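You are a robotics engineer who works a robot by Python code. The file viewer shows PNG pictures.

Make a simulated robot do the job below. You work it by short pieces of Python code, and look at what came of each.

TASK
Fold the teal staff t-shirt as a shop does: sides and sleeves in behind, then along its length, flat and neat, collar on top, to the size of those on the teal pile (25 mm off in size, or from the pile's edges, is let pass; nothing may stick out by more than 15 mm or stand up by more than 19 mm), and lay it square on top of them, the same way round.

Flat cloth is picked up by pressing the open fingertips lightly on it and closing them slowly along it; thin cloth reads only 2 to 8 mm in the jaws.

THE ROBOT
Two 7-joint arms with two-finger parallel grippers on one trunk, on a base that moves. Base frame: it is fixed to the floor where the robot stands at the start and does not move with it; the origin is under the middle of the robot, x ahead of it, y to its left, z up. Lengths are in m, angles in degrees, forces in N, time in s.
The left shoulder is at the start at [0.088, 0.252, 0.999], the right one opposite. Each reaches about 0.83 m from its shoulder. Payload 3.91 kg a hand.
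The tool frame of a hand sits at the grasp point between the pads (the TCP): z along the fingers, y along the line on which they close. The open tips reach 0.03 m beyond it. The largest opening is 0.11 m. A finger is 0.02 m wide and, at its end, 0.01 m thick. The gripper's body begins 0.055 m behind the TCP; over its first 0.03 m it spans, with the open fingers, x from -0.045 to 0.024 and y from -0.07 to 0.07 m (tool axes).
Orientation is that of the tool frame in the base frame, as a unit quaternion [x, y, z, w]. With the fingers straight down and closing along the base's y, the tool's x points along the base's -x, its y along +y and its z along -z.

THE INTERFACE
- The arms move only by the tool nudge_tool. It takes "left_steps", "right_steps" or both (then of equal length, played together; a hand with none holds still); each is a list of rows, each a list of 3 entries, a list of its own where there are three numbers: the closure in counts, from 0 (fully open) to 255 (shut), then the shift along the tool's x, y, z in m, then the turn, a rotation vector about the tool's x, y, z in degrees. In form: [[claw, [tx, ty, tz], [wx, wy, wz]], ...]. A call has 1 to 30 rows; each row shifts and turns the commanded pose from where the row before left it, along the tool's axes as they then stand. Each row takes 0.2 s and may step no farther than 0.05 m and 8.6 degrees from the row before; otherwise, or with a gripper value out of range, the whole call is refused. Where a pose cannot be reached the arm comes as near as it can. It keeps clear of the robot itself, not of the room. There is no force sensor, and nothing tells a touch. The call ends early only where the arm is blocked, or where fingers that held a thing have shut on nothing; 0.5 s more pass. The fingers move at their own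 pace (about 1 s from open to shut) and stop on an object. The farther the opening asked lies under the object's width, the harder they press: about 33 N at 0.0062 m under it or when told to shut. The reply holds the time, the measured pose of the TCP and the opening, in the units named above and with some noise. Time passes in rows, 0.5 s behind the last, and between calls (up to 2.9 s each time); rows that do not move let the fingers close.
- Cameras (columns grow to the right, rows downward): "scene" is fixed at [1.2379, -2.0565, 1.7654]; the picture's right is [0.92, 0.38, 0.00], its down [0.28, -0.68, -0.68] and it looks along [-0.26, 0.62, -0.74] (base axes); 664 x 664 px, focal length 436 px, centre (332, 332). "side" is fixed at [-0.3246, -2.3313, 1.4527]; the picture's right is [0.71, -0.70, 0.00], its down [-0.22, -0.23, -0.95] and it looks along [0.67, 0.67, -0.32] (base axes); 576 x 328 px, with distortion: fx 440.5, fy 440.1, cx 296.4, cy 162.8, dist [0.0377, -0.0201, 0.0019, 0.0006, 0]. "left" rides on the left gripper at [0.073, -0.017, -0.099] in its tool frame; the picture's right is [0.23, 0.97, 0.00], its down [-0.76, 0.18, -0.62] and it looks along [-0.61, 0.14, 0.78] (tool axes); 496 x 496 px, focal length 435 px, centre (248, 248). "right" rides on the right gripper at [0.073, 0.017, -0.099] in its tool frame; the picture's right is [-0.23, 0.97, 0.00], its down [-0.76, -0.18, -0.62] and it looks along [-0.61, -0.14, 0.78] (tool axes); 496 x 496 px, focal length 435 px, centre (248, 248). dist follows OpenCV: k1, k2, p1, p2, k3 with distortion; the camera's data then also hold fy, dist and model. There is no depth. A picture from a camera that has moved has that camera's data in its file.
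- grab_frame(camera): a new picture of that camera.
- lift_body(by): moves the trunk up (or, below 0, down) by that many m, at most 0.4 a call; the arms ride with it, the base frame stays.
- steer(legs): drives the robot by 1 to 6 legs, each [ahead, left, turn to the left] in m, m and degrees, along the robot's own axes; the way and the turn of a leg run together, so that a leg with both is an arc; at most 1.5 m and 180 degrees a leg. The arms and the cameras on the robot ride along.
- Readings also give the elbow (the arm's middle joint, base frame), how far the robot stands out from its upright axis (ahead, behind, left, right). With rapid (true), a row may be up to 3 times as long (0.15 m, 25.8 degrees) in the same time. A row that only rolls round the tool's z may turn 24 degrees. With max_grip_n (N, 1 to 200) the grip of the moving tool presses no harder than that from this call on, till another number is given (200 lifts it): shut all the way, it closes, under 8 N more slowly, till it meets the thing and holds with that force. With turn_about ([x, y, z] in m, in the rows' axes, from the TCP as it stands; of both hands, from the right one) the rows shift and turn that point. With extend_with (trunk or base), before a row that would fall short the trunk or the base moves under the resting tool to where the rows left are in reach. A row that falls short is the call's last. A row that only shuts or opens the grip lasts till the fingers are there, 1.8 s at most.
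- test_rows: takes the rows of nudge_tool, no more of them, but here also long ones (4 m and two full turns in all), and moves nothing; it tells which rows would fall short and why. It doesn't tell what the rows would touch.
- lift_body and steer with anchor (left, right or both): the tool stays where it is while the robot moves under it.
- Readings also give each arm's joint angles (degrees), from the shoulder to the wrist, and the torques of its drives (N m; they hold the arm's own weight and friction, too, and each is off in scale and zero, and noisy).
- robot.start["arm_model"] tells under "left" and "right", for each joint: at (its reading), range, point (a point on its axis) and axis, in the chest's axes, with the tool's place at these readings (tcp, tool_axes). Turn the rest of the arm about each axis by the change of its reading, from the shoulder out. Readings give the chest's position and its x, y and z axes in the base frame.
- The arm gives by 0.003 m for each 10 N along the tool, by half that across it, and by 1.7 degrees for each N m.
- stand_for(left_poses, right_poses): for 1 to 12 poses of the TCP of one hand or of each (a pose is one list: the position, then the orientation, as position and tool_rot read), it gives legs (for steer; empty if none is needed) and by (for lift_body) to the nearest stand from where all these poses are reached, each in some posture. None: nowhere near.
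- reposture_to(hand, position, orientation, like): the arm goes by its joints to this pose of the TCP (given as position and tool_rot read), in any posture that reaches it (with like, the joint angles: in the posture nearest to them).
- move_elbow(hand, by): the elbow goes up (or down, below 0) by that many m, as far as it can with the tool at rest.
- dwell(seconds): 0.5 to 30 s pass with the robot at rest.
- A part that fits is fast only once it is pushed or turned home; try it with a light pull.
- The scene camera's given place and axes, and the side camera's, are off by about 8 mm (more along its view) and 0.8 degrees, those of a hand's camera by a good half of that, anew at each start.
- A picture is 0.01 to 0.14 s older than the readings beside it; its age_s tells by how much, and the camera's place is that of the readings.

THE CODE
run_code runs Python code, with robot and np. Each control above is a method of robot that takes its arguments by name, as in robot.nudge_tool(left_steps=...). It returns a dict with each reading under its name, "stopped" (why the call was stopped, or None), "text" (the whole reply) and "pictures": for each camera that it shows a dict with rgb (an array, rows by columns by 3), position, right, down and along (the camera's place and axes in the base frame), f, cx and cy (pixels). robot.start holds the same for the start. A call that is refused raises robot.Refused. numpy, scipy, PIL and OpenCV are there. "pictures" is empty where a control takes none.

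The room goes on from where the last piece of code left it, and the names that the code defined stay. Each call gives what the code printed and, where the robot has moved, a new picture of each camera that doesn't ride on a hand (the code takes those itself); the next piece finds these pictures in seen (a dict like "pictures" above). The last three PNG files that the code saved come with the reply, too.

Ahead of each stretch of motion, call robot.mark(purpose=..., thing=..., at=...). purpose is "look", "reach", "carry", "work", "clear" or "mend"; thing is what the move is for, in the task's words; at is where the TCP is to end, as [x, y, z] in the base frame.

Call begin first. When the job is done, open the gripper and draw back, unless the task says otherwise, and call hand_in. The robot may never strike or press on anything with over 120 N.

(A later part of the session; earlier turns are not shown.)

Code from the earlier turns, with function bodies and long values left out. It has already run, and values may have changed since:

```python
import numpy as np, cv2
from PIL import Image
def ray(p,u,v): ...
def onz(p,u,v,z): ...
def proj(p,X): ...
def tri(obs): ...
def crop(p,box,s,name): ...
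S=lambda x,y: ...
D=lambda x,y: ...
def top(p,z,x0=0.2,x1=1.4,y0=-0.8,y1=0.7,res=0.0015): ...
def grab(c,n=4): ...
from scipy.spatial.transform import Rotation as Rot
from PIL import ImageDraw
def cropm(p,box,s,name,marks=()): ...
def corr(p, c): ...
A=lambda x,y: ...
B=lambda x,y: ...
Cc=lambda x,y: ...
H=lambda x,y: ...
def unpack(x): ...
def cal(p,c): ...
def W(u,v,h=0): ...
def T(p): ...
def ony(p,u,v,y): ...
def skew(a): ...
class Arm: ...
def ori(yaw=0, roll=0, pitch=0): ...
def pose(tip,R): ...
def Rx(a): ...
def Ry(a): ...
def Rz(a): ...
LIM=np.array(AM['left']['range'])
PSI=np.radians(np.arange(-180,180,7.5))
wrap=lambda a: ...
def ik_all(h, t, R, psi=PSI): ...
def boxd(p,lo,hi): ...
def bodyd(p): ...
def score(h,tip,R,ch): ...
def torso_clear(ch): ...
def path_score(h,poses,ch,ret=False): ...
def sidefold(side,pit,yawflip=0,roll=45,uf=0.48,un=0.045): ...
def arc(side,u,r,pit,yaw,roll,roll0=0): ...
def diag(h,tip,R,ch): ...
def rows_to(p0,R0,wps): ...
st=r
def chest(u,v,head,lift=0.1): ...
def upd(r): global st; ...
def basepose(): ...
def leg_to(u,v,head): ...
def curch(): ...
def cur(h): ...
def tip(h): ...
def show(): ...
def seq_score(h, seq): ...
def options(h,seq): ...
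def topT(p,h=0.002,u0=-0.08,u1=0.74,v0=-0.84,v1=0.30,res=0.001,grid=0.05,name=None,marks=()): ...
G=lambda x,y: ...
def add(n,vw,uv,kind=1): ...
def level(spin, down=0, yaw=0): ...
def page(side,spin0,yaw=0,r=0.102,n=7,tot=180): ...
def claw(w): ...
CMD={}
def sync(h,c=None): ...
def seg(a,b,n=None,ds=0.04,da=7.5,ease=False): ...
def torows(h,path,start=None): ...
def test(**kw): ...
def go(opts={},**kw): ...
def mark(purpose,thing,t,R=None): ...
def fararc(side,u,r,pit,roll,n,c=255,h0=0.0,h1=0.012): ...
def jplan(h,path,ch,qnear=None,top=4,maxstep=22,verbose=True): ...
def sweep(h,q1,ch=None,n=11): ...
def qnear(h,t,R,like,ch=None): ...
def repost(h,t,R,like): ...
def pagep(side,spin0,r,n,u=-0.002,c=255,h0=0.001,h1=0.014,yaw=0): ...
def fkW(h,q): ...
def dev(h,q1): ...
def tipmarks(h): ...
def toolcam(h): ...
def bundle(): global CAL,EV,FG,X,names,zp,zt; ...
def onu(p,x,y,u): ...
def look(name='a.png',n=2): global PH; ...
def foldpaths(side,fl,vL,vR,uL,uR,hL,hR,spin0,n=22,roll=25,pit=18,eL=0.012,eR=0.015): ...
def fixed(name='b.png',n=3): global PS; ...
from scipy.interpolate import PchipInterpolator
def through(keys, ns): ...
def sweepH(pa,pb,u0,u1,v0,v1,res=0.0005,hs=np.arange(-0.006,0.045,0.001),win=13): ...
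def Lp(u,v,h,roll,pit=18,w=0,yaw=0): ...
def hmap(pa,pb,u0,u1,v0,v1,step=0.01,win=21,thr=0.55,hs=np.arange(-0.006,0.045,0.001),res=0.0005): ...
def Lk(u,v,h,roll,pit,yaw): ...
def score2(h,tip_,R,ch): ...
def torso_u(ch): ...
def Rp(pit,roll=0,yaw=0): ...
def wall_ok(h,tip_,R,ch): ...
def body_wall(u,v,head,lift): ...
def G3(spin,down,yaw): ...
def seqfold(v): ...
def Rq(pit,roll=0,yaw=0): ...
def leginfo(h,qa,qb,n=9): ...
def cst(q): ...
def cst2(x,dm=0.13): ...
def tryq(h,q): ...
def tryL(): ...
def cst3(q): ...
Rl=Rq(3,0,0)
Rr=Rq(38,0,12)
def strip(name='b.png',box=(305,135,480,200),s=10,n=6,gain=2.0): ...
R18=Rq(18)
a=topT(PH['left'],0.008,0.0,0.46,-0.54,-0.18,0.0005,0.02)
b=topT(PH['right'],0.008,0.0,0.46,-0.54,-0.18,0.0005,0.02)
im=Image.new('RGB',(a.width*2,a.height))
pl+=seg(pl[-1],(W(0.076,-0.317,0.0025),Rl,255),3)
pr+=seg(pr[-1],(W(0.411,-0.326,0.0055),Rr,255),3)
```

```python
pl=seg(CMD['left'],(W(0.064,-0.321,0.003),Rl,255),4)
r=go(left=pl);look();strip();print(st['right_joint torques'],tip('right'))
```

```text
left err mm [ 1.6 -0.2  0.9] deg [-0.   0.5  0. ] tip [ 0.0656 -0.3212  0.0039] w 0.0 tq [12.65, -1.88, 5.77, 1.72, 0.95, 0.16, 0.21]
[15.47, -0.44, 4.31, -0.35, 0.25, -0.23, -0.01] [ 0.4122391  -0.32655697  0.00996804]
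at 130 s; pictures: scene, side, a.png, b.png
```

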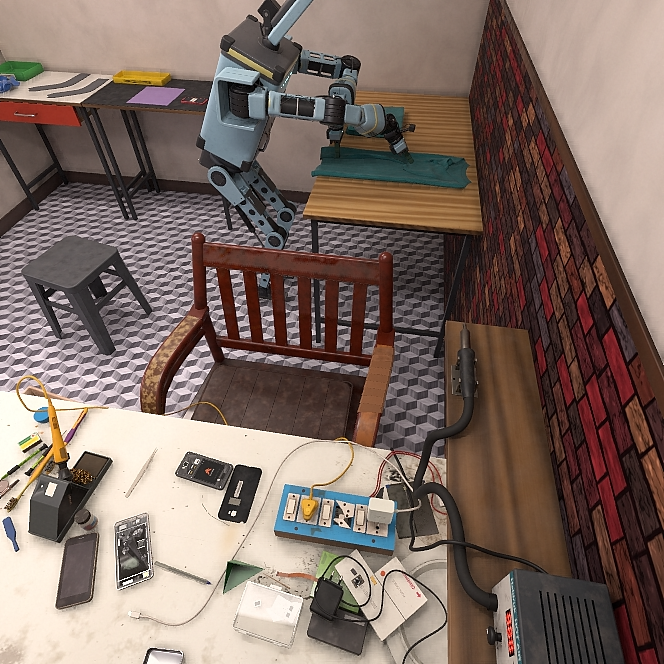

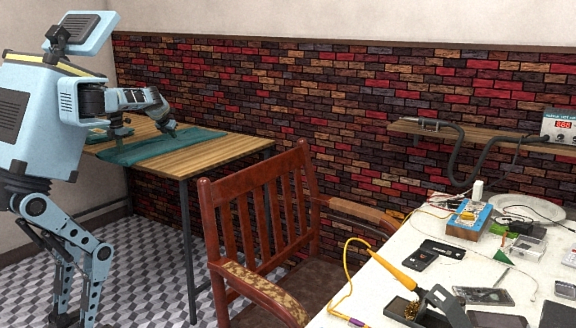

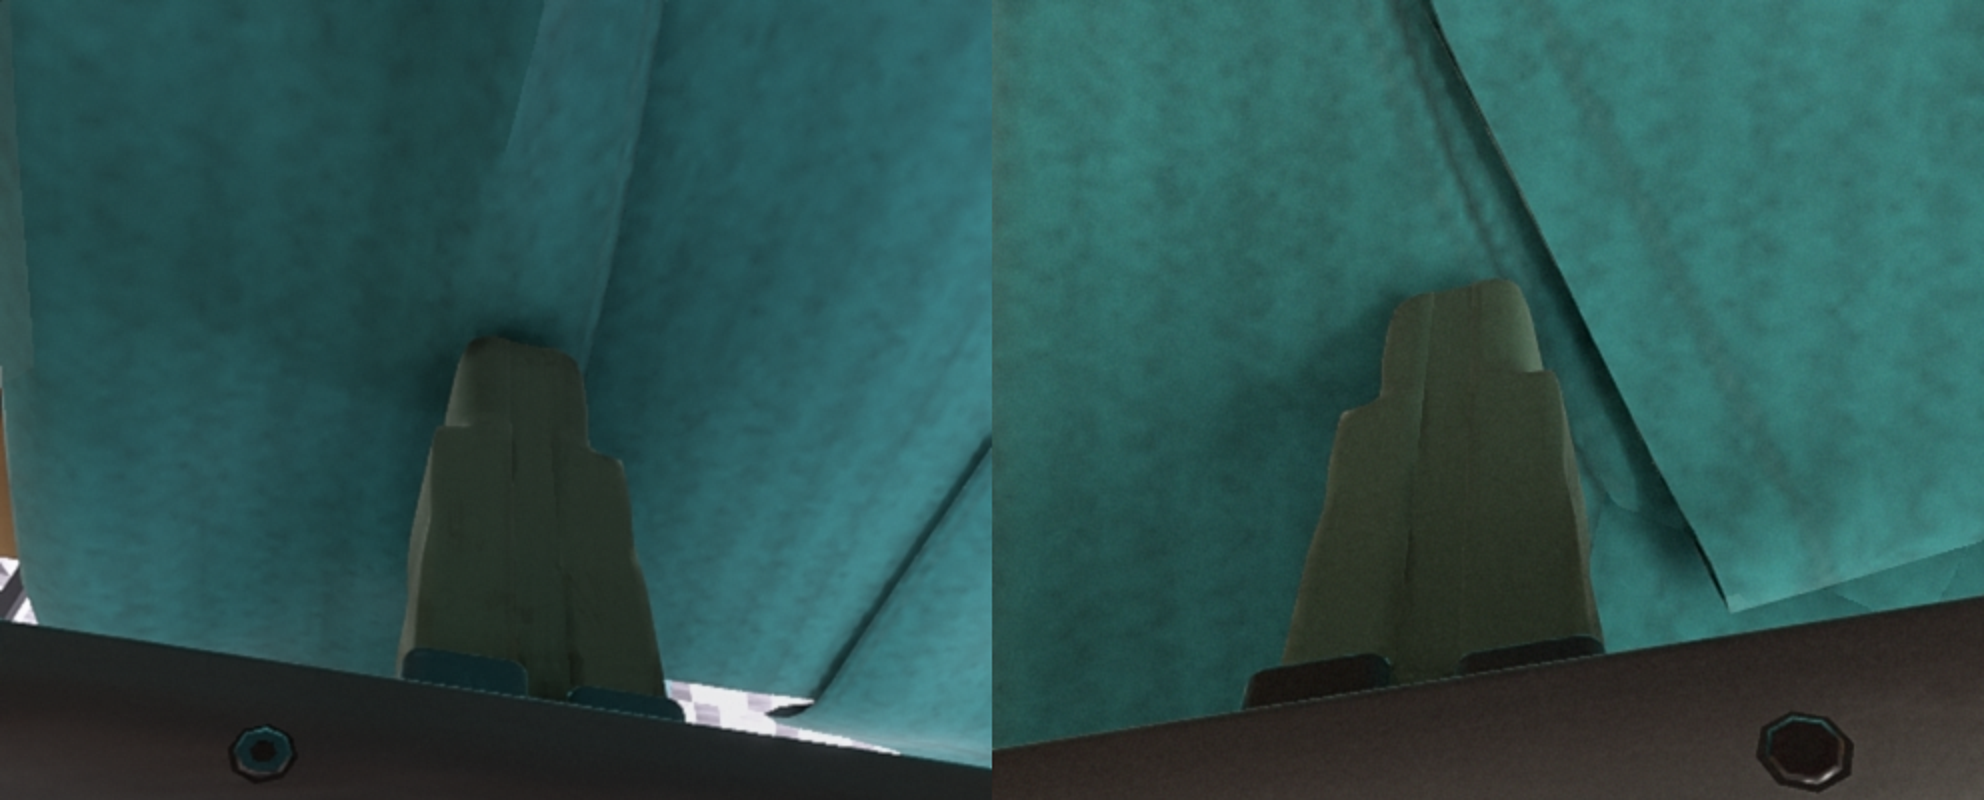

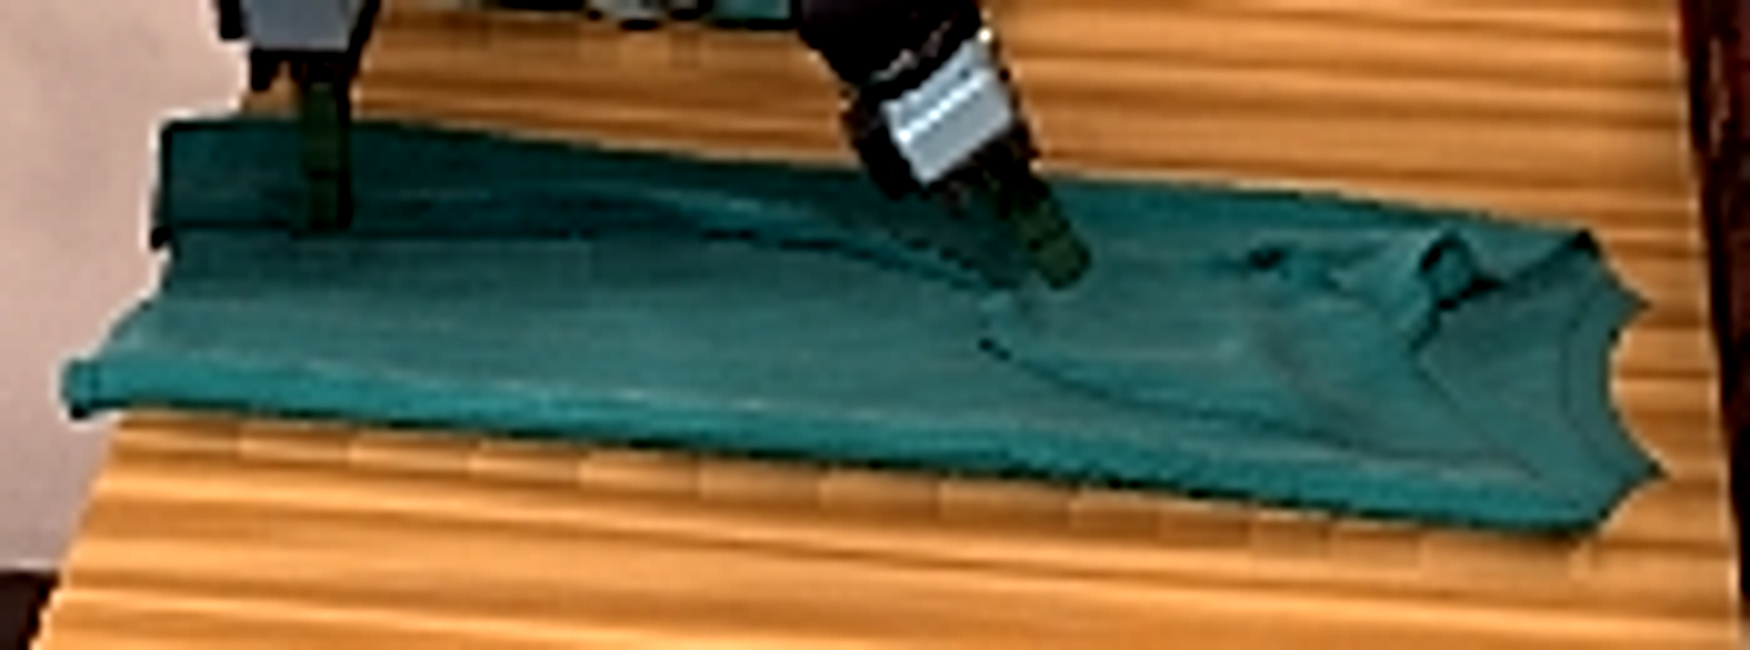

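```python
pl=seg(CMD['left'],(W(0.056,-0.322,0.003),Rl,255),3)
r=go(left=pl);look();strip();print(st['right_joint torques'],tip('right'))
```

```text
left err mm [1.3 0.  0.6] deg [-0.   0.5  0. ] tip [ 0.0573 -0.322   0.0036] w 0.0 tq [12.44, -1.61, 5.49, 1.7, 1.03, 0.05, 0.22]
[15.32, -0.66, 4.19, -0.3, 0.17, -0.18, -0.03] [ 0.4122391  -0.32655697  0.00996804]
at 132 s; pictures: scene, side, a.png, b.png
```

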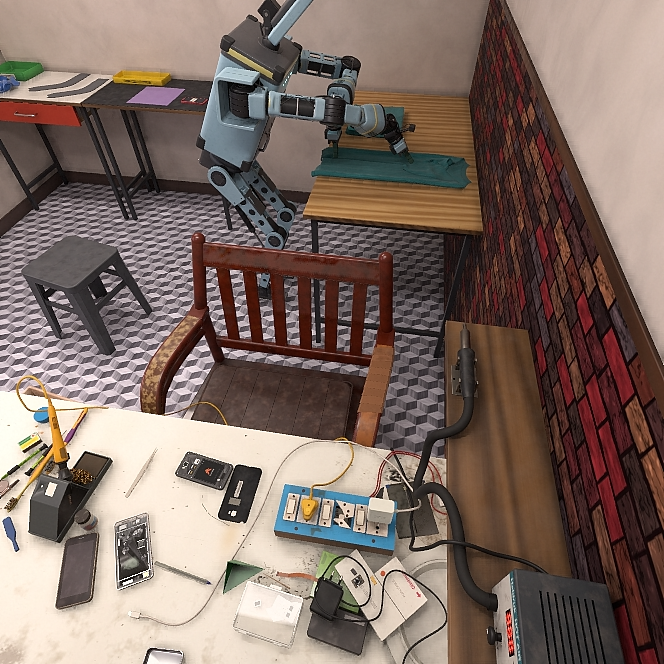

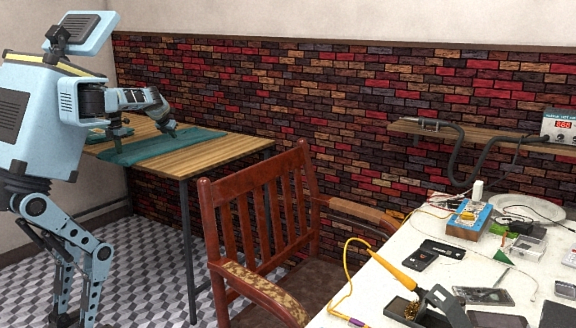

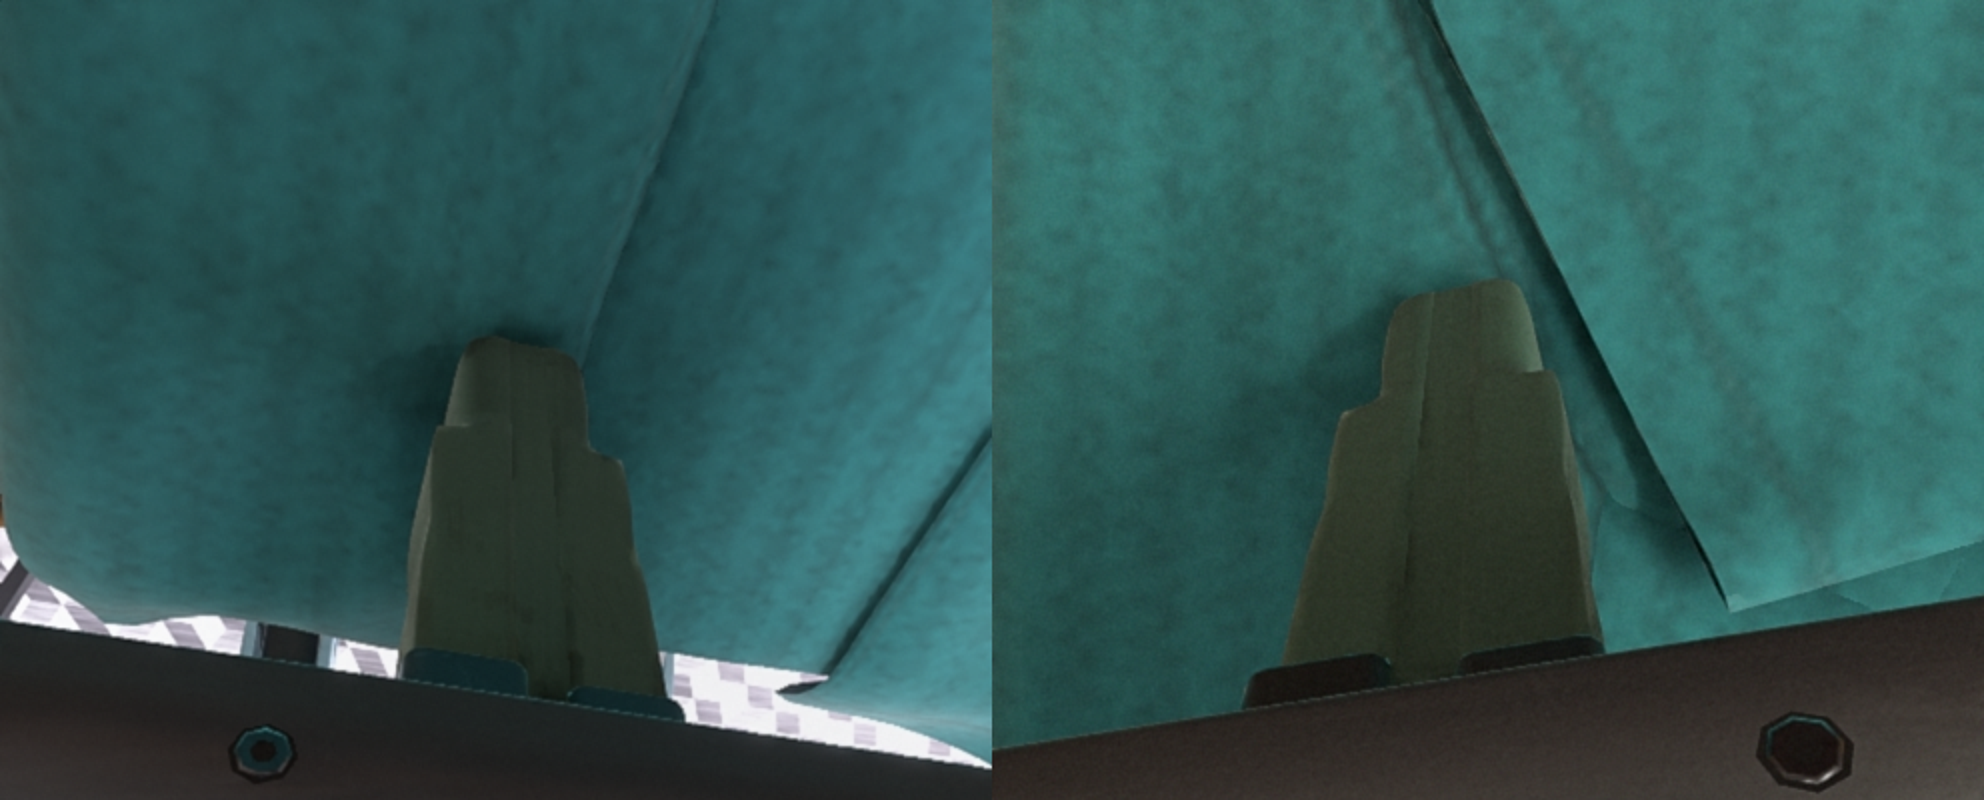

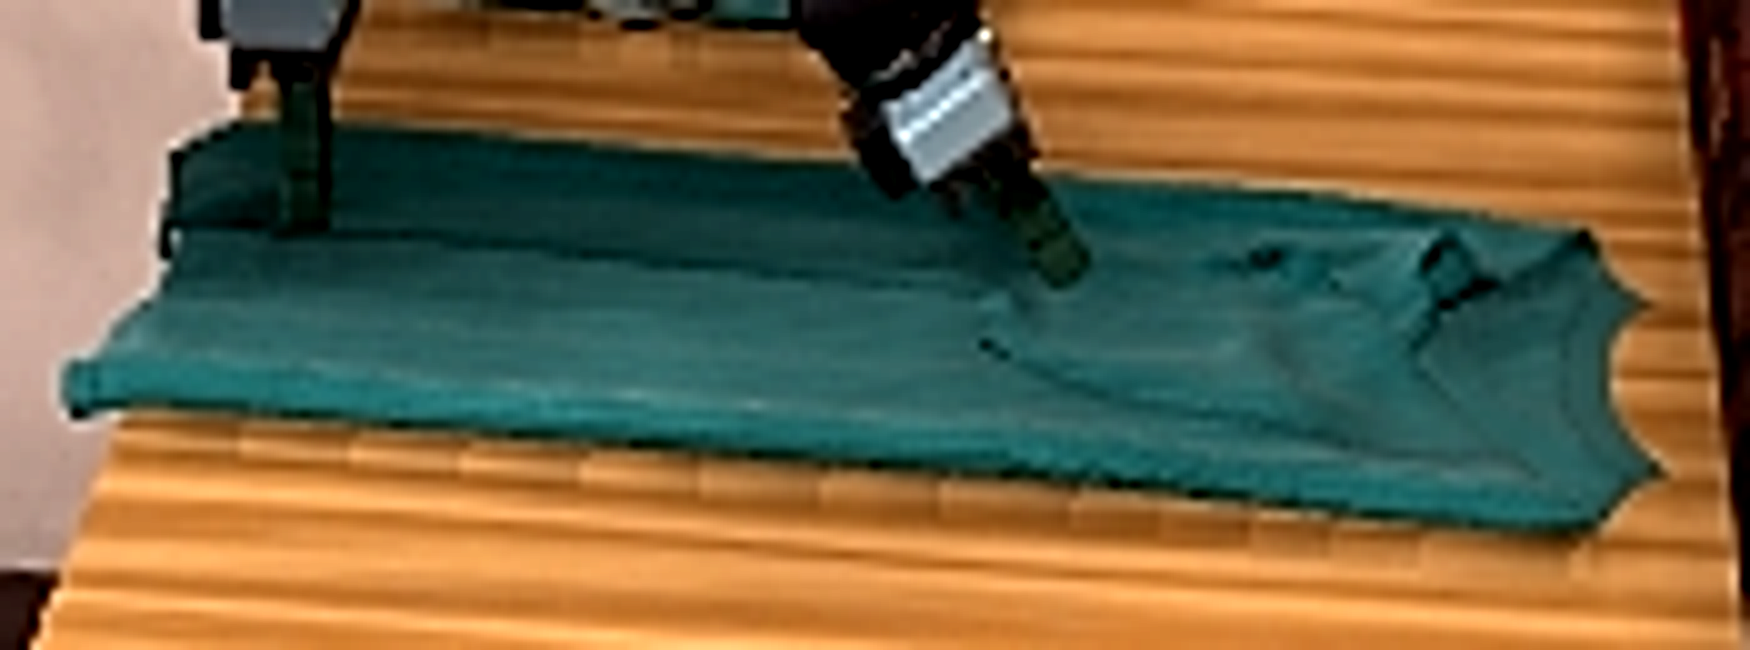

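```python
import time, scipy
print(np.__version__, scipy.__version__)
t=time.time();a=np.random.rand(20000,3)
for i in range(200): b=np.cross(a,a[::-1]);c=np.einsum('ij,ij->i',a,b)
print((time.time()-t)/200)
print(LIM,len(PSI))
```

```text
2.3.5 1.16.1
0.0003038430213928223
[[ -66.  170.]
 [ -23.  147.]
 [-147.  147.]
 [   2.  144.]
 [-164.  164.]
 [-115.  115.]
 [-172.  172.]] 48
at 132 s; pictures: none, as the robot has not moved
```

```python
import scipy.sparse as sp
from scipy.spatial import Delaunay,cKDTree
from matplotlib.path import Path as _P
```

```text
Traceback (most recent call last):
  File "code90", line 3, in <module>
    from matplotlib.path import Path as _P
ModuleNotFoundError: No module named 'matplotlib'
at 132 s; pictures: none, as the robot has not moved
```

```python
import scipy.sparse as sp, copy
from scipy.spatial import Delaunay,cKDTree
class Cloth:
    def __init__(s,h=0.018,Lg=0.026,mut=0.35,muc=0.7,th=0.004):
        half=[(0,0),(0.247,0),(0.249,0.425),(0.297,0.41),(0.349,0.525),(0.23,0.632),(0.141,0.675),(0.073,0.705),(0.04,0.685),(0,0.68)]
        poly=np.array(half[1:]+[(-x,y) for x,y in half[1:-1][::-1]])
        bp=[]
        for a,b in zip(poly,np.roll(poly,-1,0)):
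            n=max(1,int(round(np.linalg.norm(b-a)/h)));bp+=[a+(b-a)*k/n for k in range(n)]
        P32=poly.astype(np.float32)
        xs=np.arange(-20,21)*0.01765;ys=np.arange(1,42)*h
        ip=[(x,y) for x in xs for y in ys if cv2.pointPolygonTest(P32,(float(x),float(y)),True)>0.5*h]
        M=np.vstack([bp,ip]);Mj=M+np.random.RandomState(0).randn(*M.shape)*1e-5
        Tt=Delaunay(Mj).simplices
        ar=0.5*np.abs((M[Tt[:,1]]-M[Tt[:,0]])[:,0]*(M[Tt[:,2]]-M[Tt[:,0]])[:,1]-(M[Tt[:,1]]-M[Tt[:,0]])[:,1]*(M[Tt[:,2]]-M[Tt[:,0]])[:,0])
        k=np.array([cv2.pointPolygonTest(P32,tuple(map(float,c)),True)>1e-3 for c in M[Tt].mean(1)])&(ar>1e-5)
        Tt=Tt[k];ar=ar[k];N=len(M);s.M,s.T,s.N=M,Tt,N
        m=np.bincount(Tt.ravel(),np.repeat(ar/3,3),N);s.m=np.maximum(m,0.5*h*h)[:,None]
        ed={}
        for ti,t in enumerate(Tt):
            for i in range(3): ed.setdefault(tuple(sorted((t[i],t[(i+1)%3]))),[]).append((t[(i+2)%3],ti))
        E=np.array(list(ed));s.E=E;s.L0=np.linalg.norm(M[E[:,0]]-M[E[:,1]],axis=1)
        s.D=sp.csr_matrix((np.tile([1.,-1],len(E)),(np.repeat(np.arange(len(E)),2),E.ravel())),(len(E),N));s.Dt=s.D.T.tocsr()
        def cot(a,b): return (a@b)/abs(a[0]*b[1]-a[1]*b[0])
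        r,c,v=[],[],[];j=0
        for (a,b),o in ed.items():
            if len(o)==2:
                x0,x1,x2,x3=M[[a,b,o[0][0],o[1][0]]];e0=x1-x0
                c01,c02,c03,c04=cot(e0,x2-x0),cot(e0,x3-x0),cot(-e0,x2-x1),cot(-e0,x3-x1)
                K=np.array([c03+c04,c01+c02,-c01-c03,-c02-c04])*np.sqrt(1/(ar[o[0][1]]+ar[o[1][1]]))
                r+=[j]*4;c+=[a,b,o[0][0],o[1][0]];v+=list(K);j+=1
        K=sp.csr_matrix((v,(r,c)),(j,N));s.Q=(K.T@K).tocsr()*9.81*Lg**3
        s.mut,s.muc,s.th=mut,muc,th;s.ks=120.;s.dt=4e-4;s.v=np.zeros((N,3));s.grips=[];s.drag=1.0;s.ground=lambda x:np.where(x[:,0]>0,0.,-1.)
    def contacts(s):
        x=s.x;cen=x[s.T].mean(1)
        pr=cKDTree(x).sparse_distance_matrix(cKDTree(cen),0.016,output_type='ndarray');i,t=pr['i'],pr['j']
        k=np.linalg.norm(s.M[i]-s.M[s.T[t]].mean(1),axis=1)>0.028;i,t=i[k],t[k]
        tt=s.T[t];a=x[tt[:,0]];e1=x[tt[:,1]]-a;e2=x[tt[:,2]]-a;p=x[i]-a
        dd=lambda a,b:np.einsum('ij,ij->i',a,b)
        d11,d12,d22,p1,p2=dd(e1,e1),dd(e1,e2),dd(e2,e2),dd(p,e1),dd(p,e2);det=d11*d22-d12**2+1e-16
        b1=(d22*p1-d12*p2)/det;b2=(d11*p2-d12*p1)/det;B=np.stack([1-b1-b2,b1,b2],1)
        n=p-b1[:,None]*e1-b2[:,None]*e2;g=np.linalg.norm(n,axis=1)
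        k=(B.min(1)>-0.03)&(g<s.th+0.003)&(g>1e-5);i,tt,B,n=i[k],tt[k],B[k],n[k]/g[k,None]
        s.J=sp.csr_matrix((np.c_[np.ones(len(i)),-B].ravel(),np.c_[i,tt].ravel(),np.arange(len(i)+1)*4),(len(i),s.N));s.Jt=s.J.T.tocsr();s.n=n
        cnt=np.asarray(abs(s.J).sum(0)).ravel();s.me=1/(abs(s.J)@(np.maximum(cnt,1)/s.m[:,0]))
    def run(s,Tm,pose=None,damp=None):
        dt=s.dt;m=s.m
        for k in range(int(round(Tm/dt))):
            x,v=s.x,s.v
            if k%5==0: s.contacts();s.gz=s.ground(x);s.gz=np.where(x[:,2]<s.gz-0.01,-1,s.gz)
            d=s.D@x;L=np.sqrt(np.einsum('ij,ij->i',d,d));d/=L[:,None]
            f=-(s.Dt@(d*(s.ks*(L-s.L0)+0.01*np.einsum('ij,ij->i',s.D@v,d))[:,None]))-s.Q@(x+0.004*v)
            v+=dt*f/m;v[:,2]-=9.81*dt;v*=1-dt*(s.drag if damp is None else damp)
            if len(s.n):
                g=np.einsum('ij,ij->i',s.J@x,s.n)-s.th;vr=s.J@v;vn=np.einsum('ij,ij->i',vr,s.n)
                jn=np.where(g<0,np.maximum(0,-g*1200**2*dt-0.3*vn),0)
                vt=vr-vn[:,None]*s.n;sv=np.sqrt(np.einsum('ij,ij->i',vt,vt))+1e-9
                v+=s.Jt@((jn[:,None]*s.n-vt*np.minimum(1,s.muc*jn/sv)[:,None])*s.me[:,None])/m
            jn=np.maximum(0,np.minimum((s.gz+s.th/2-x[:,2])/dt,0.1)-v[:,2]);v[:,2]+=jn
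            sv=np.hypot(v[:,0],v[:,1])+1e-12;v[:,:2]*=np.maximum(0,1-s.mut*jn/sv)[:,None]
            if pose is not None:
                if k%5==0: tg=[p+loc@R.T for (idx,loc),(p,R) in zip(s.grips,pose((k+5)*dt))];gv=[(t-x[idx])/(5*dt) for t,(idx,loc) in zip(tg,s.grips)]
                for (idx,loc),w in zip(s.grips,gv): v[idx]=w
            x+=dt*v
    def draw(s,view='top',box=(-0.1,0.72,-0.2,0.2),res=0.0015):
        x=s.x;ax={'top':np.array([[0,-1,0],[-1,0,0],[0,0,1.]]),'side':np.array([[1,0,0],[0,0,-1],[0,-1,0.]]),'front':np.array([[0,-1,0],[0,0,-1],[-1,0,0.]])}[view]
        p=x@ax.T;lo=np.array(box[::2]);hi=np.array(box[1::2])
        im=Image.new('RGB',tuple(((hi-lo)/res).astype(int)),(230,220,200));d=ImageDraw.Draw(im)
        n=np.cross(x[s.T[:,1]]-x[s.T[:,0]],x[s.T[:,2]]-x[s.T[:,0]]);n/=np.linalg.norm(n,axis=1)[:,None]+1e-12
        sh=0.45+0.55*np.abs(n@(ax.T@np.array([.3,-.4,.86])));mx=s.M[s.T].mean(1)[:,0]
        col=np.where((np.abs(mx)<0.141)[:,None],[60,170,170],np.where((mx>0)[:,None],[230,150,60],[120,120,240]))*sh[:,None]
        for t in np.argsort(p[s.T,2].mean(1)): d.polygon([tuple(q) for q in (p[s.T[t],:2]-lo)/res],fill=tuple(col[t].astype(int)))
        return im
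c0=Cloth();M=c0.M;ax_=np.abs(M[:,0]);sg=np.sign(M[:,0]);r_=0.009;xf=0.141-np.pi*r_/2
a=np.clip((ax_-xf)/r_,0,np.pi);ex=np.maximum(0,ax_-xf-np.pi*r_)
vv=sg*(np.minimum(ax_,xf)+r_*np.sin(a)-ex);hh=0.002+r_*(1-np.cos(a))-np.minimum(ex,0.06)*np.where(sg>0,0.18,0.05)
c0.x=np.stack([M[:,1]+0.002,vv,hh],1);c0.ground=lambda x:np.zeros(len(x))
t=time.time();c0.run(0.5,damp=15);print(c0.N,time.time()-t,c0.x[:,1].min(),c0.x[:,1].max(),c0.x[:,2].max(),len(c0.n))
def sheet(ims,name):
    w=sum(i.width for i in ims[0]);H_=sum(r[0].height for r in ims);o=Image.new('RGB',(w,H_));y=0
    for r in ims:
        x=0
        for i in r: o.paste(i,(x,y));x+=i.width
        y+=r[0].height
    o.save(name)
sheet([[c0.draw('top',(-0.2,0.2,-0.72,0.05)),c0.draw('front',(-0.2,0.2,-0.1,0.05),0.0005)]],'a.png')
```

```text
1194 1.9829566478729248 -0.14110492585328685 0.14107855479642525 0.01619880506176996 4645
at 132 s; pictures: a.png
```

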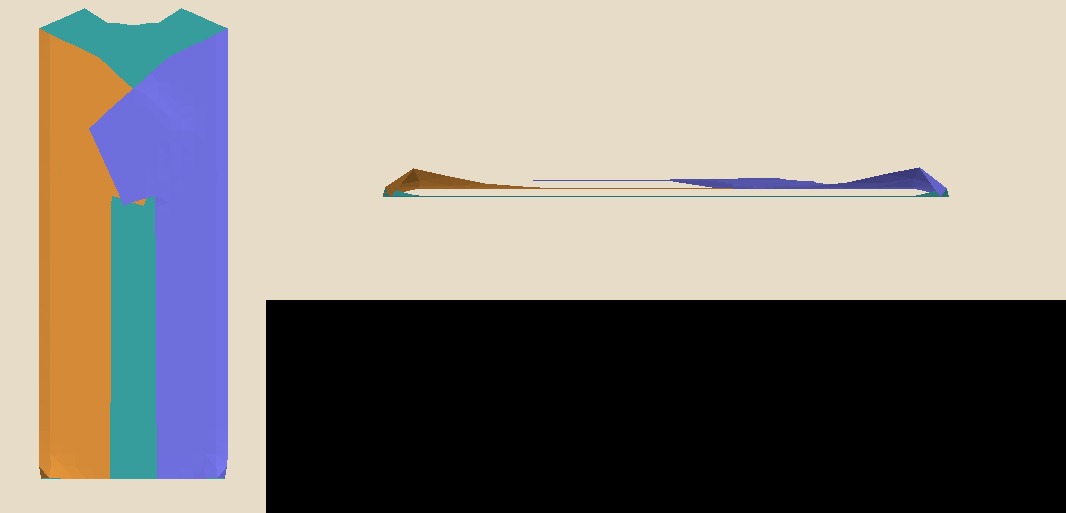

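```python
def mkstrip(Lg=0.026,mut=0.35,muc=0.7):
    c=Cloth(Lg=Lg,mut=mut,muc=muc);M=c.M;ax_=np.abs(M[:,0]);sg=np.sign(M[:,0]);r_=0.009;xf=0.141-np.pi*r_/2
    a=np.clip((ax_-xf)/r_,0,np.pi);ex=np.maximum(0,ax_-xf-np.pi*r_)
    c.x=np.stack([M[:,1]+0.002,sg*(np.minimum(ax_,xf)+r_*np.sin(a)-ex),0.002+r_*(1-np.cos(a))-np.minimum(ex,0.06)*np.where(sg>0,0.18,0.05)],1)
    c.ground=lambda x:np.zeros(len(x));c.run(0.5,damp=15);return c
def Ryy(d): return Rot.from_euler('y',d,degrees=True).as_matrix()
def simfold(c0,keys,snaps,rel=True,lag=0.0):
    # keys: t,u,h,pitch
    c=copy.deepcopy(c0);M=c.M;keys=np.array(keys,float);f=PchipInterpolator(keys[:,0],keys[:,1:])
    P=[np.array([keys[0,1],s*0.125,keys[0,2]]) for s in(1,-1)];c.grips=[]
    for s,p in zip((1,-1),P):
        idx=np.where((np.abs(M[:,0]-s*0.141)<0.022)&(M[:,1]>0.645))[0];c.grips.append((idx,c.x[idx]-p))
    ims=[];t0=0
    for t1 in list(snaps)+[keys[-1,0]]:
        def pose(t):
            u,h,pt=f(min(t0+t,keys[-1,0]));R=Ryy(-(pt-keys[0,3]));return [(np.array([u,s*0.125,h]),R) for s in(1,-1)]
        c.run(t1-t0,pose);t0=t1;ims.append(c.draw('side',(-0.05,0.55,-0.36,0.02),0.002))
    if rel: c.run(0.6)
    return c,ims
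def under(c):
    d=copy.copy(c);k=~((c.M[c.T].mean(1)[:,1]>0.30)&(np.abs(c.M[c.T].mean(1)[:,0])<0.145));d.T=c.T[k];return d.draw('top',(-0.19,0.19,-0.42,0.06),0.00127)
def report(c):
    M,x=c.M,c.x;top=(np.abs(M[:,0])<0.135)&(M[:,1]>0.37)&(M[:,1]<0.64)
    hem=x[(M[:,1]<0.001)&(np.abs(M[:,0])<0.15),0].mean();sh=x[(np.abs(np.abs(M[:,0])-0.141)<0.002)&(M[:,1]>0.67),0].mean()
    print('hem %.3f shoulder %.3f fold %.3f v %.3f %.3f top med %.3f max %.3f'%(hem,sh,x[:,0].max(),x[:,1].min(),x[:,1].max(),np.median(x[top,2]),x[:,2].max()))
C1=mkstrip(0.03)
slow=[(0,0.66,0.005,18),(1.8,0.485,0.17,65),(2.8,0.445,0.22,88),(3.3,0.445,0.22,88),(4.8,0.245,0.22,88),(5.6,0.245,0.22,88),(7.2,0.017,0.035,102),(7.4,0.017,0.035,102)]
t=time.time();cs,ims=simfold(C1,slow,(3.3,4.8,5.6,6.4));report(cs);print(time.time()-t)
sheet([ims+[ims[-1]],[under(cs),cs.draw('side',(-0.05,0.4,-0.1,0.02),0.0005)]],'a.png')
```

```text
hem -0.004 shoulder -0.004 fold 0.330 v -0.142 0.142 top med 0.016 max 0.040
26.510952472686768
at 132 s; pictures: a.png
```

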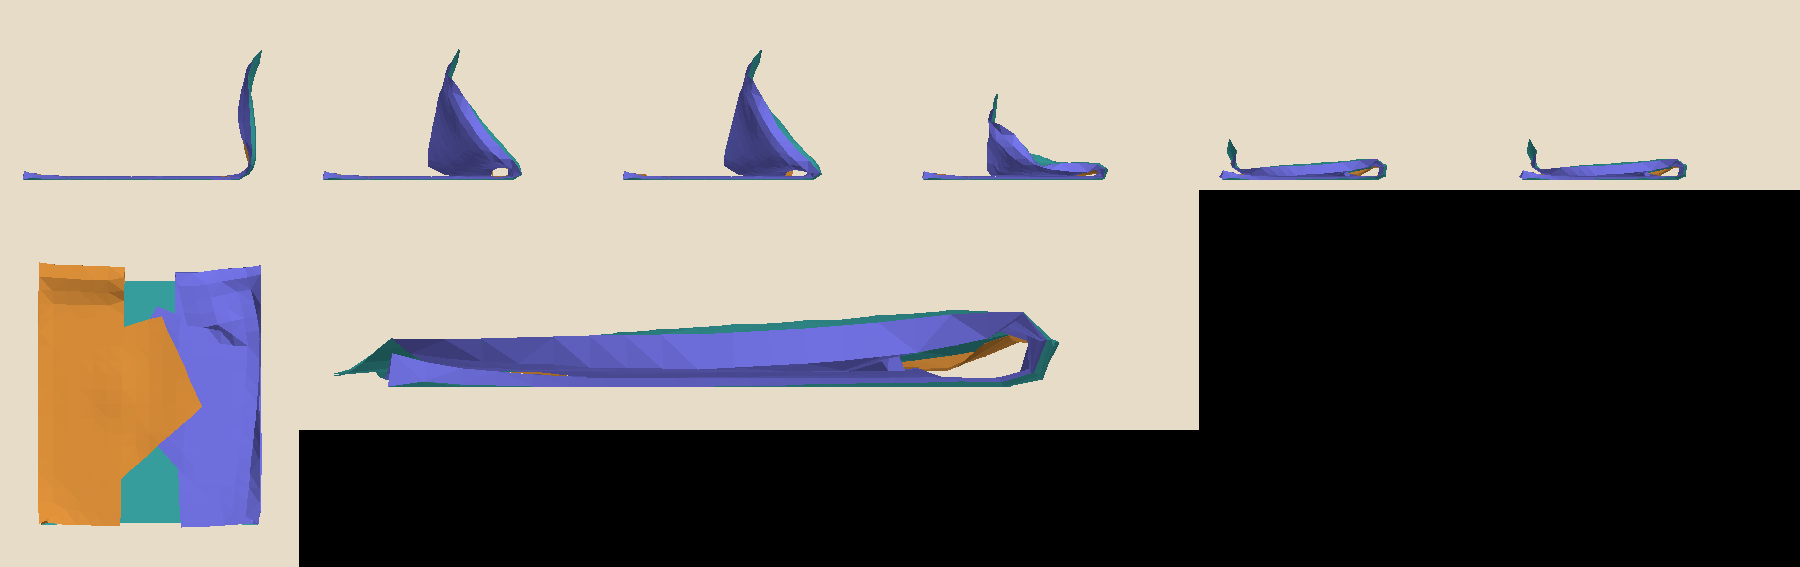

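```python
C2=mkstrip(0.021)
t=time.time();cs2,ims=simfold(C2,slow,(3.3,4.8,5.6,6.4));report(cs2);print(time.time()-t)
fast=[(0,0.66,0.005,18),(1.8,0.50,0.23,65),(2.2,0.50,0.23,65),(2.55,0.33,0.29,80),(2.85,0.14,0.20,90),(3.15,0.04,0.08,95),(3.6,0.017,0.035,102),(3.8,0.017,0.035,102)]
cf2,ims2=simfold(C2,fast,(2.2,2.55,2.85,3.15));report(cf2)
sheet([ims+[ims[-1]],[under(cs2),cs2.draw('side',(-0.05,0.4,-0.1,0.02),0.0005)],ims2,[under(cf2),cf2.draw('side',(-0.05,0.4,-0.1,0.02),0.0005)]],'a.png')
```

```text
hem -0.002 shoulder -0.001 fold 0.329 v -0.156 0.150 top med 0.015 max 0.034
26.920936346054077
hem 0.001 shoulder -0.005 fold 0.327 v -0.161 0.154 top med 0.014 max 0.050
at 132 s; pictures: a.png
```

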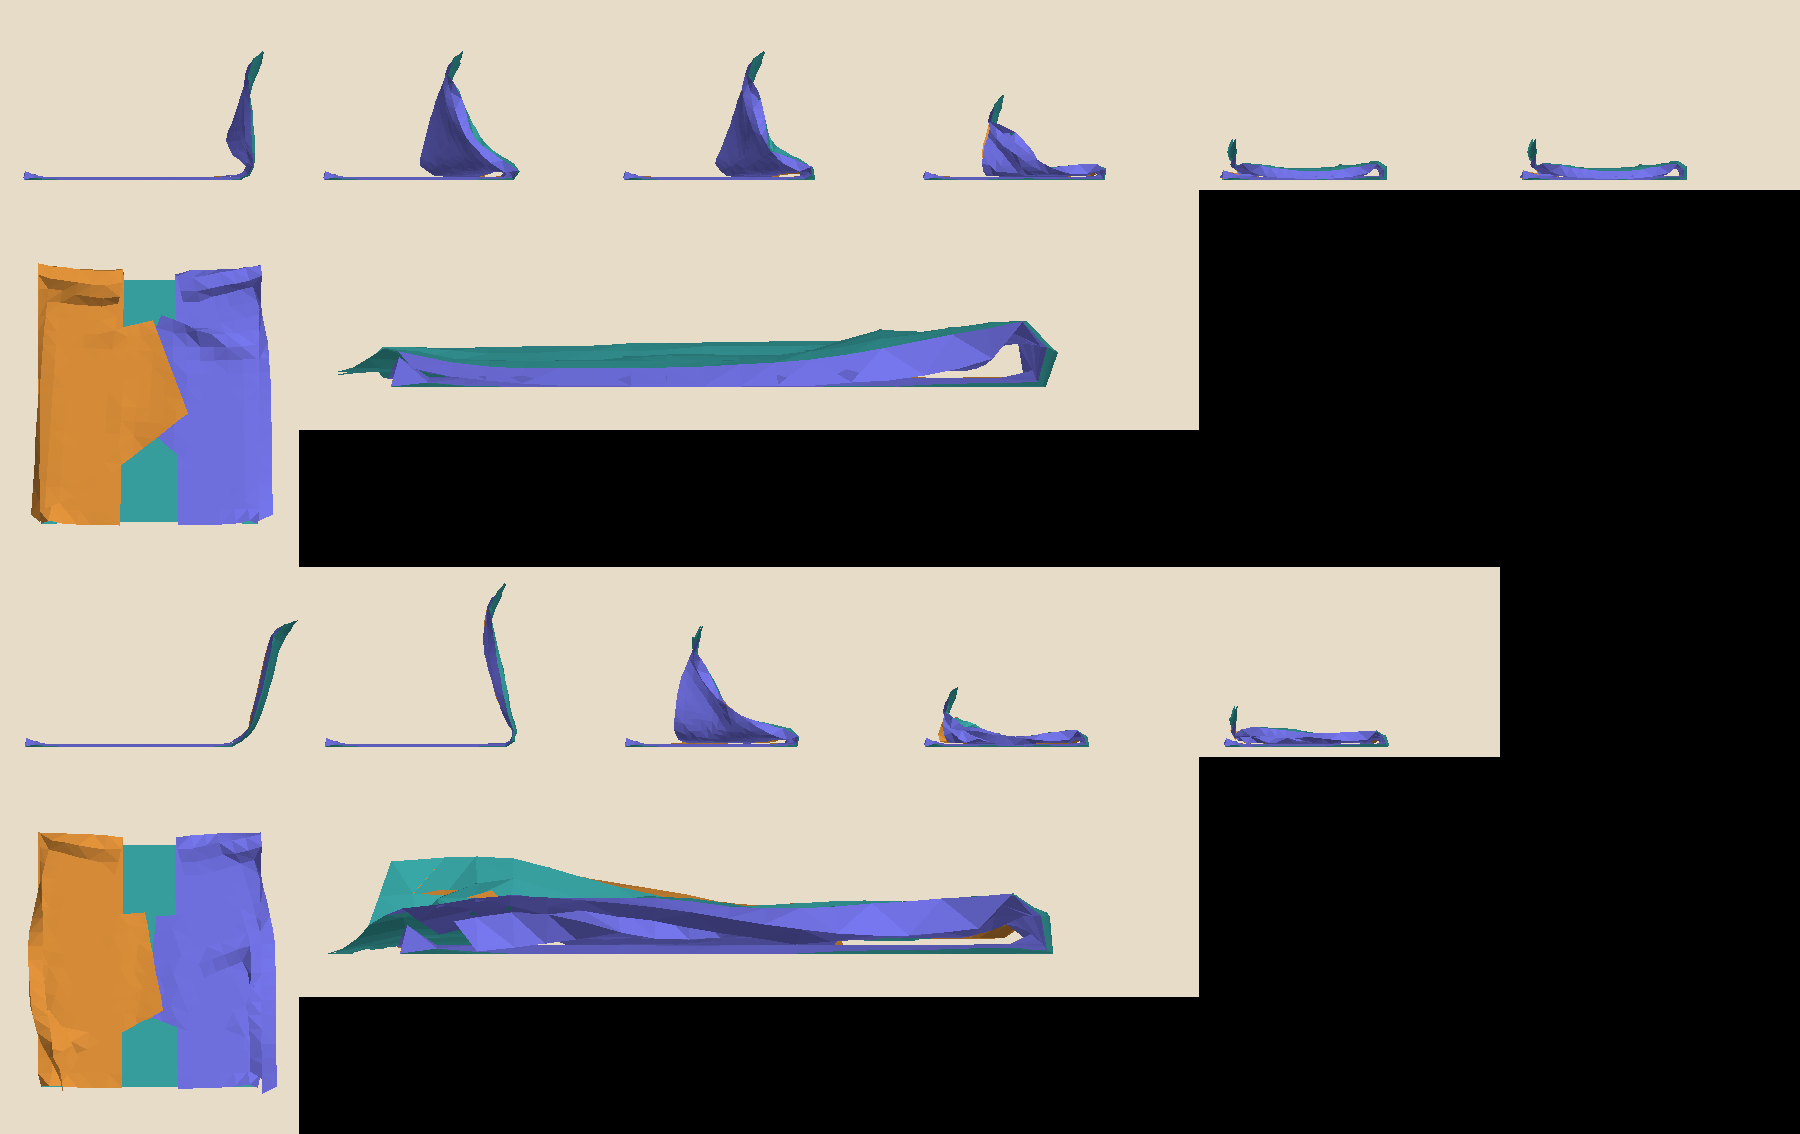

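```python
def variant(hv,uv=0.245):
    return [(0,0.66,0.005,18),(1.2,0.485,min(0.17,hv),65),(1.6,0.445,hv,88),(2.8,uv,hv,88),(3.2,uv,hv,88),(4.7,0.017,0.035,102),(4.8,0.017,0.035,102)]
rows=[]
for hv in (0.13,0.175,0.26):
    t=time.time();c,ims=simfold(C2,variant(hv),(2.2,3.2,4.0));print(hv,end=' ');report(c)
    rows.append(ims[:3]+[under(c).resize((150,190)),c.draw('side',(-0.05,0.4,-0.1,0.02),0.00063)])
sheet(rows,'a.png')
```

```text
0.13 hem -0.003 shoulder -0.007 fold 0.325 v -0.142 0.142 top med 0.015 max 0.034
0.175 hem -0.001 shoulder -0.004 fold 0.330 v -0.142 0.143 top med 0.015 max 0.033
0.26 hem -0.007 shoulder 0.006 fold 0.330 v -0.157 0.142 top med 0.017 max 0.057
at 132 s; pictures: a.png
```

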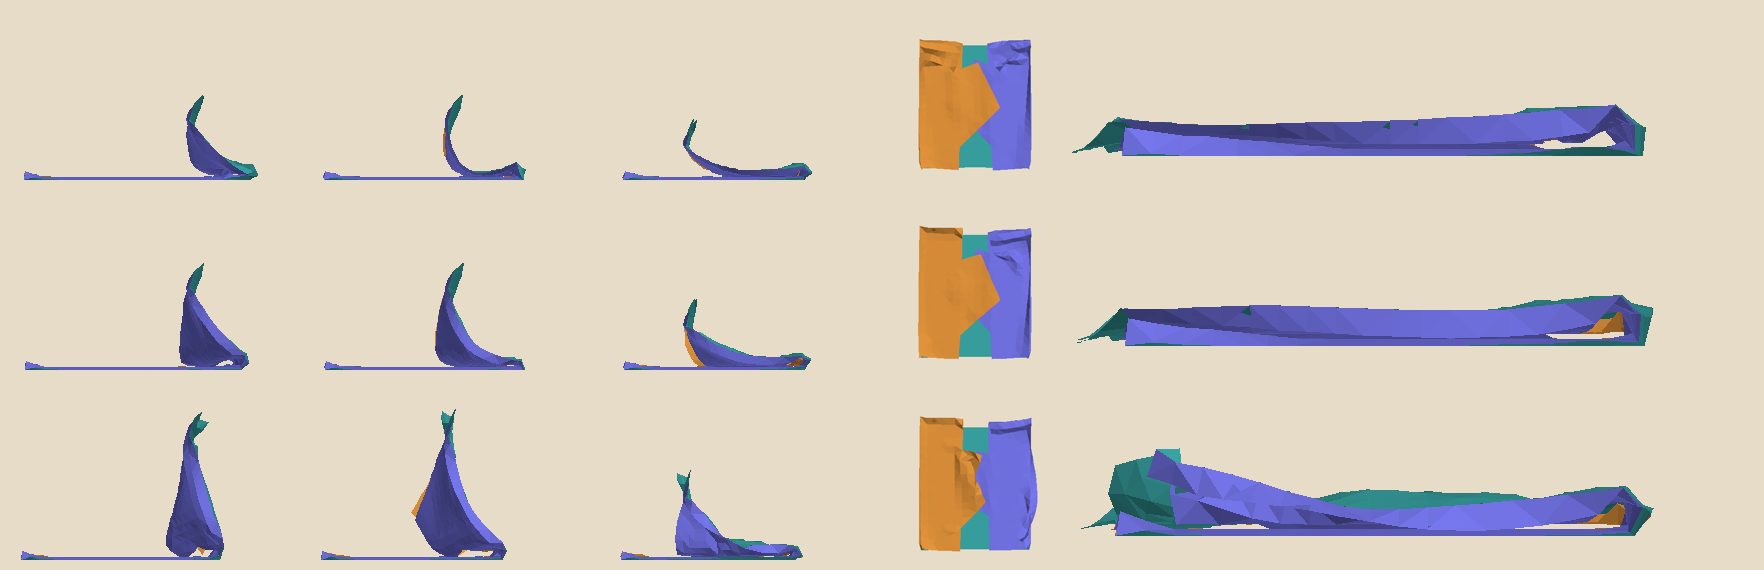

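```python
C3=mkstrip(0.03,0.25,0.9);C4=mkstrip(0.021,0.25,0.9)
rows=[]
for C_,hv in ((C3,0.15),(C4,0.15),(C3,0.19)):
    c,ims=simfold(C_,variant(hv),(2.2,3.2,4.0));print(hv,end=' ');report(c)
    rows.append(ims[:4]+[under(c).resize((150,190)),c.draw('side',(-0.1,0.4,-0.1,0.02),0.00063)])
sheet(rows,'a.png')
```

```text
0.15 hem -0.029 shoulder -0.005 fold 0.316 v -0.144 0.142 top med 0.015 max 0.037
0.15 hem -0.028 shoulder -0.006 fold 0.314 v -0.145 0.142 top med 0.015 max 0.034
0.19 hem -0.041 shoulder -0.003 fold 0.313 v -0.144 0.140 top med 0.017 max 0.040
at 132 s; pictures: none, as the robot has not moved
```

```python
def variant2(hv,uv=0.125,p=80):
    return [(0,0.66,0.005,18),(0.6,0.625,0.085,45),(1.2,0.66-0.55*hv,hv,p),(3.2,uv,hv,p),(3.4,uv,hv,p),(3.9,0.055,0.09,95),(4.4,0.017,0.035,108),(4.5,0.017,0.035,108)]
rows=[]
for C_,hv in ((C3,0.15),(C4,0.15),(C2,0.15)):
    c,ims=simfold(C_,variant2(hv),(1.2,2.0,2.5,3.4));print(hv,end=' ');report(c)
    rows.append(ims[:5]+[under(c).resize((150,190)),c.draw('side',(-0.1,0.4,-0.1,0.02),0.00063)])
sheet(rows,'m1.png')
```

```text
0.15 hem -0.004 shoulder -0.002 fold 0.333 v -0.142 0.141 top med 0.015 max 0.031
0.15 hem -0.008 shoulder -0.003 fold 0.327 v -0.143 0.141 top med 0.014 max 0.036
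0.15 hem -0.000 shoulder -0.005 fold 0.327 v -0.142 0.142 top med 0.014 max 0.034
at 132 s; pictures: none, as the robot has not moved
```

View m1.png

```text
The path m1.png is not an absolute path, it should start with `/`. Maybe you meant /m1.png?
```

```python
sheet(rows,'a.png')
import os;print(os.getcwd())
def foldpath(h,b0,b1,yaw=0,pend=108,pm=80):
    v={'left':-0.255,'right':-0.495}[h];sg=1 if h=='left' else -1
    ch0=chest(b0,-0.377,0,0.15);ch1=chest(b1,-0.377,0,0.15);P=[]
    for u,hh,p in through([(0.63,0.004,18),(0.605,0.085,45),(0.56,0.15,pm)],[4,4]): P.append((W(u,v,hh),Rq(p),0,ch0))
    u1=0.56+b1-b0
    for u,hh,p in through([(u1,0.15,pm),(0.035,0.09,95),(-0.003,0.035,pend)],[4,4]): P.append((W(u,v,hh),Rq(p),0,ch1))
    return [(W(0.63,v,0.004),Rq(18),0,ch0)]+P
for b1 in (-0.50,-0.54):
    for h in ('left','right'):
        print(b1,end=' ');jplan(h,foldpath(h,-0.085,b1),None,top=2)
```

```text
/workdir/runs/start0
-0.5 left cost 21 margin 26.4 [  97.    9.  -68.   47.   52.  -75. -144.] [  81.   32.  -73.  110.  -18.  -73. -100.] [ 46.  30. -73. 101. -87. -74. -72.] dq 73.0
left cost 30 margin 26.4 [ 116.    8. -120.   47.   97.  -54. -137.] [ 95.  34. -90. 110. -13. -77. -87.] [ 58.  31. -90. 101. -78. -86. -70.] dq 73.0
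-0.5 right cost 21 margin 26.7 [  97.    8.  -68.   47.   52.  -74. -144.] [  81.   32.  -73.  110.  -18.  -74. -100.] [ 52.  30. -82. 101. -82. -80. -72.] dq 50.0
right cost 30 margin 26.7 [ 116.    7. -119.   47.   97.  -54. -137.] [ 95.  33. -90. 110. -13. -77. -87.] [ 58.  31. -90. 101. -78. -86. -71.] dq 28.0
-0.54 left cost 19 margin 27.4 [  97.    9.  -68.   47.   52.  -75. -144.] [  81.   32.  -73.  110.  -18.  -73. -100.] [ 51.  28. -74.  96. -83. -72. -69.] dq 73.0
left cost 28 margin 27.4 [ 116.    8. -120.   47.   97.  -54. -137.] [ 95.  34. -90. 110. -13. -77. -87.] [ 63.  30. -90.  96. -74. -83. -67.] dq 73.0
-0.54 right cost 19 margin 26.9 [  97.    8.  -68.   47.   52.  -74. -144.] [  81.   32.  -73.  110.  -18.  -74. -100.] [ 51.  28. -74.  95. -83. -72. -70.] dq 50.0
right cost 28 margin 26.9 [ 116.    7. -119.   47.   97.  -54. -137.] [ 95.  33. -90. 110. -13. -77. -87.] [ 63.  29. -90.  95. -74. -83. -67.] dq 28.0
at 132 s; pictures: none, as the robot has not moved
```

```python
mark('reach','shoulders of the teal t-shirt',W(0.60,-0.255,0.11),R18)
cw=claw(0.05)
a=(W(0.057,-0.322,0.03),Rl,255);b=(W(0.411,-0.326,0.04),Rr,255)
pl=seg(CMD['left'],a,2)+[(W(0.06,-0.317,0.06),Rl,255),(W(0.075,-0.305,0.085),Rl,245)]
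pl+=seg(pl[-1],(W(0.375,-0.255,0.11),R18,cw),8)
pr=[CMD['right']]+seg(CMD['right'],b,2)
pr+=seg(pr[-1],(W(0.375,-0.497,0.11),R18,cw),7);pr+=[pr[-1]]*2
r=go(left=pl,right=pr)
if not r['stopped']:
    r=upd(robot.steer(legs=[leg_to(-0.087,-0.377,0)]))
    sync('left');sync('right');show();look();strip()
    a=topT(PH['left'],0.008,0.44,0.70,-0.38,-0.18,0.0003,0.02)
    b=topT(PH['right'],0.008,0.44,0.70,-0.58,-0.38,0.0003,0.02)
    im=Image.new('RGB',(a.width*2,a.height));im.paste(a,(0,0));im.paste(b,(a.width,0));im.save('c.png')
```

```text
left err mm [-0.   0.1 -1.1] deg [-0.  -0.2  0.1] tip [ 0.375  -0.2549  0.1089] w 0.0502 tq [22.38, 0.0, 7.19, -1.04, 0.0, 0.23, 0.16]
right err mm [ 0.6 -0.3  0.4] deg [-0.  -0.2  0.1] tip [ 0.3756 -0.4973  0.1104] w 0.0502 tq [21.05, -0.75, 7.91, -1.45, -0.35, 0.23, -0.01]
t 137.1 base [-0.087 -0.376 -0.152] chest z 1.1528
left tip [ 0.5929 -0.2619  0.1099] w 0.0502 q [114.9, 18.5, -92.2, 66.8, 76.3, -75.3, -129.8] tq [22.16, -0.43, 7.54, -1.01, 0.07, 0.2, 0.16]
right tip [ 0.5923 -0.5039  0.1098] w 0.0502 q [124.5, 16.7, -110.1, 66.3, 90.5, -65.6, -128.6] tq [21.06, 0.12, 8.1, -1.27, -0.35, 0.22, 0.02]
at 137 s; pictures: scene, side, a.png, b.png, c.png
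```

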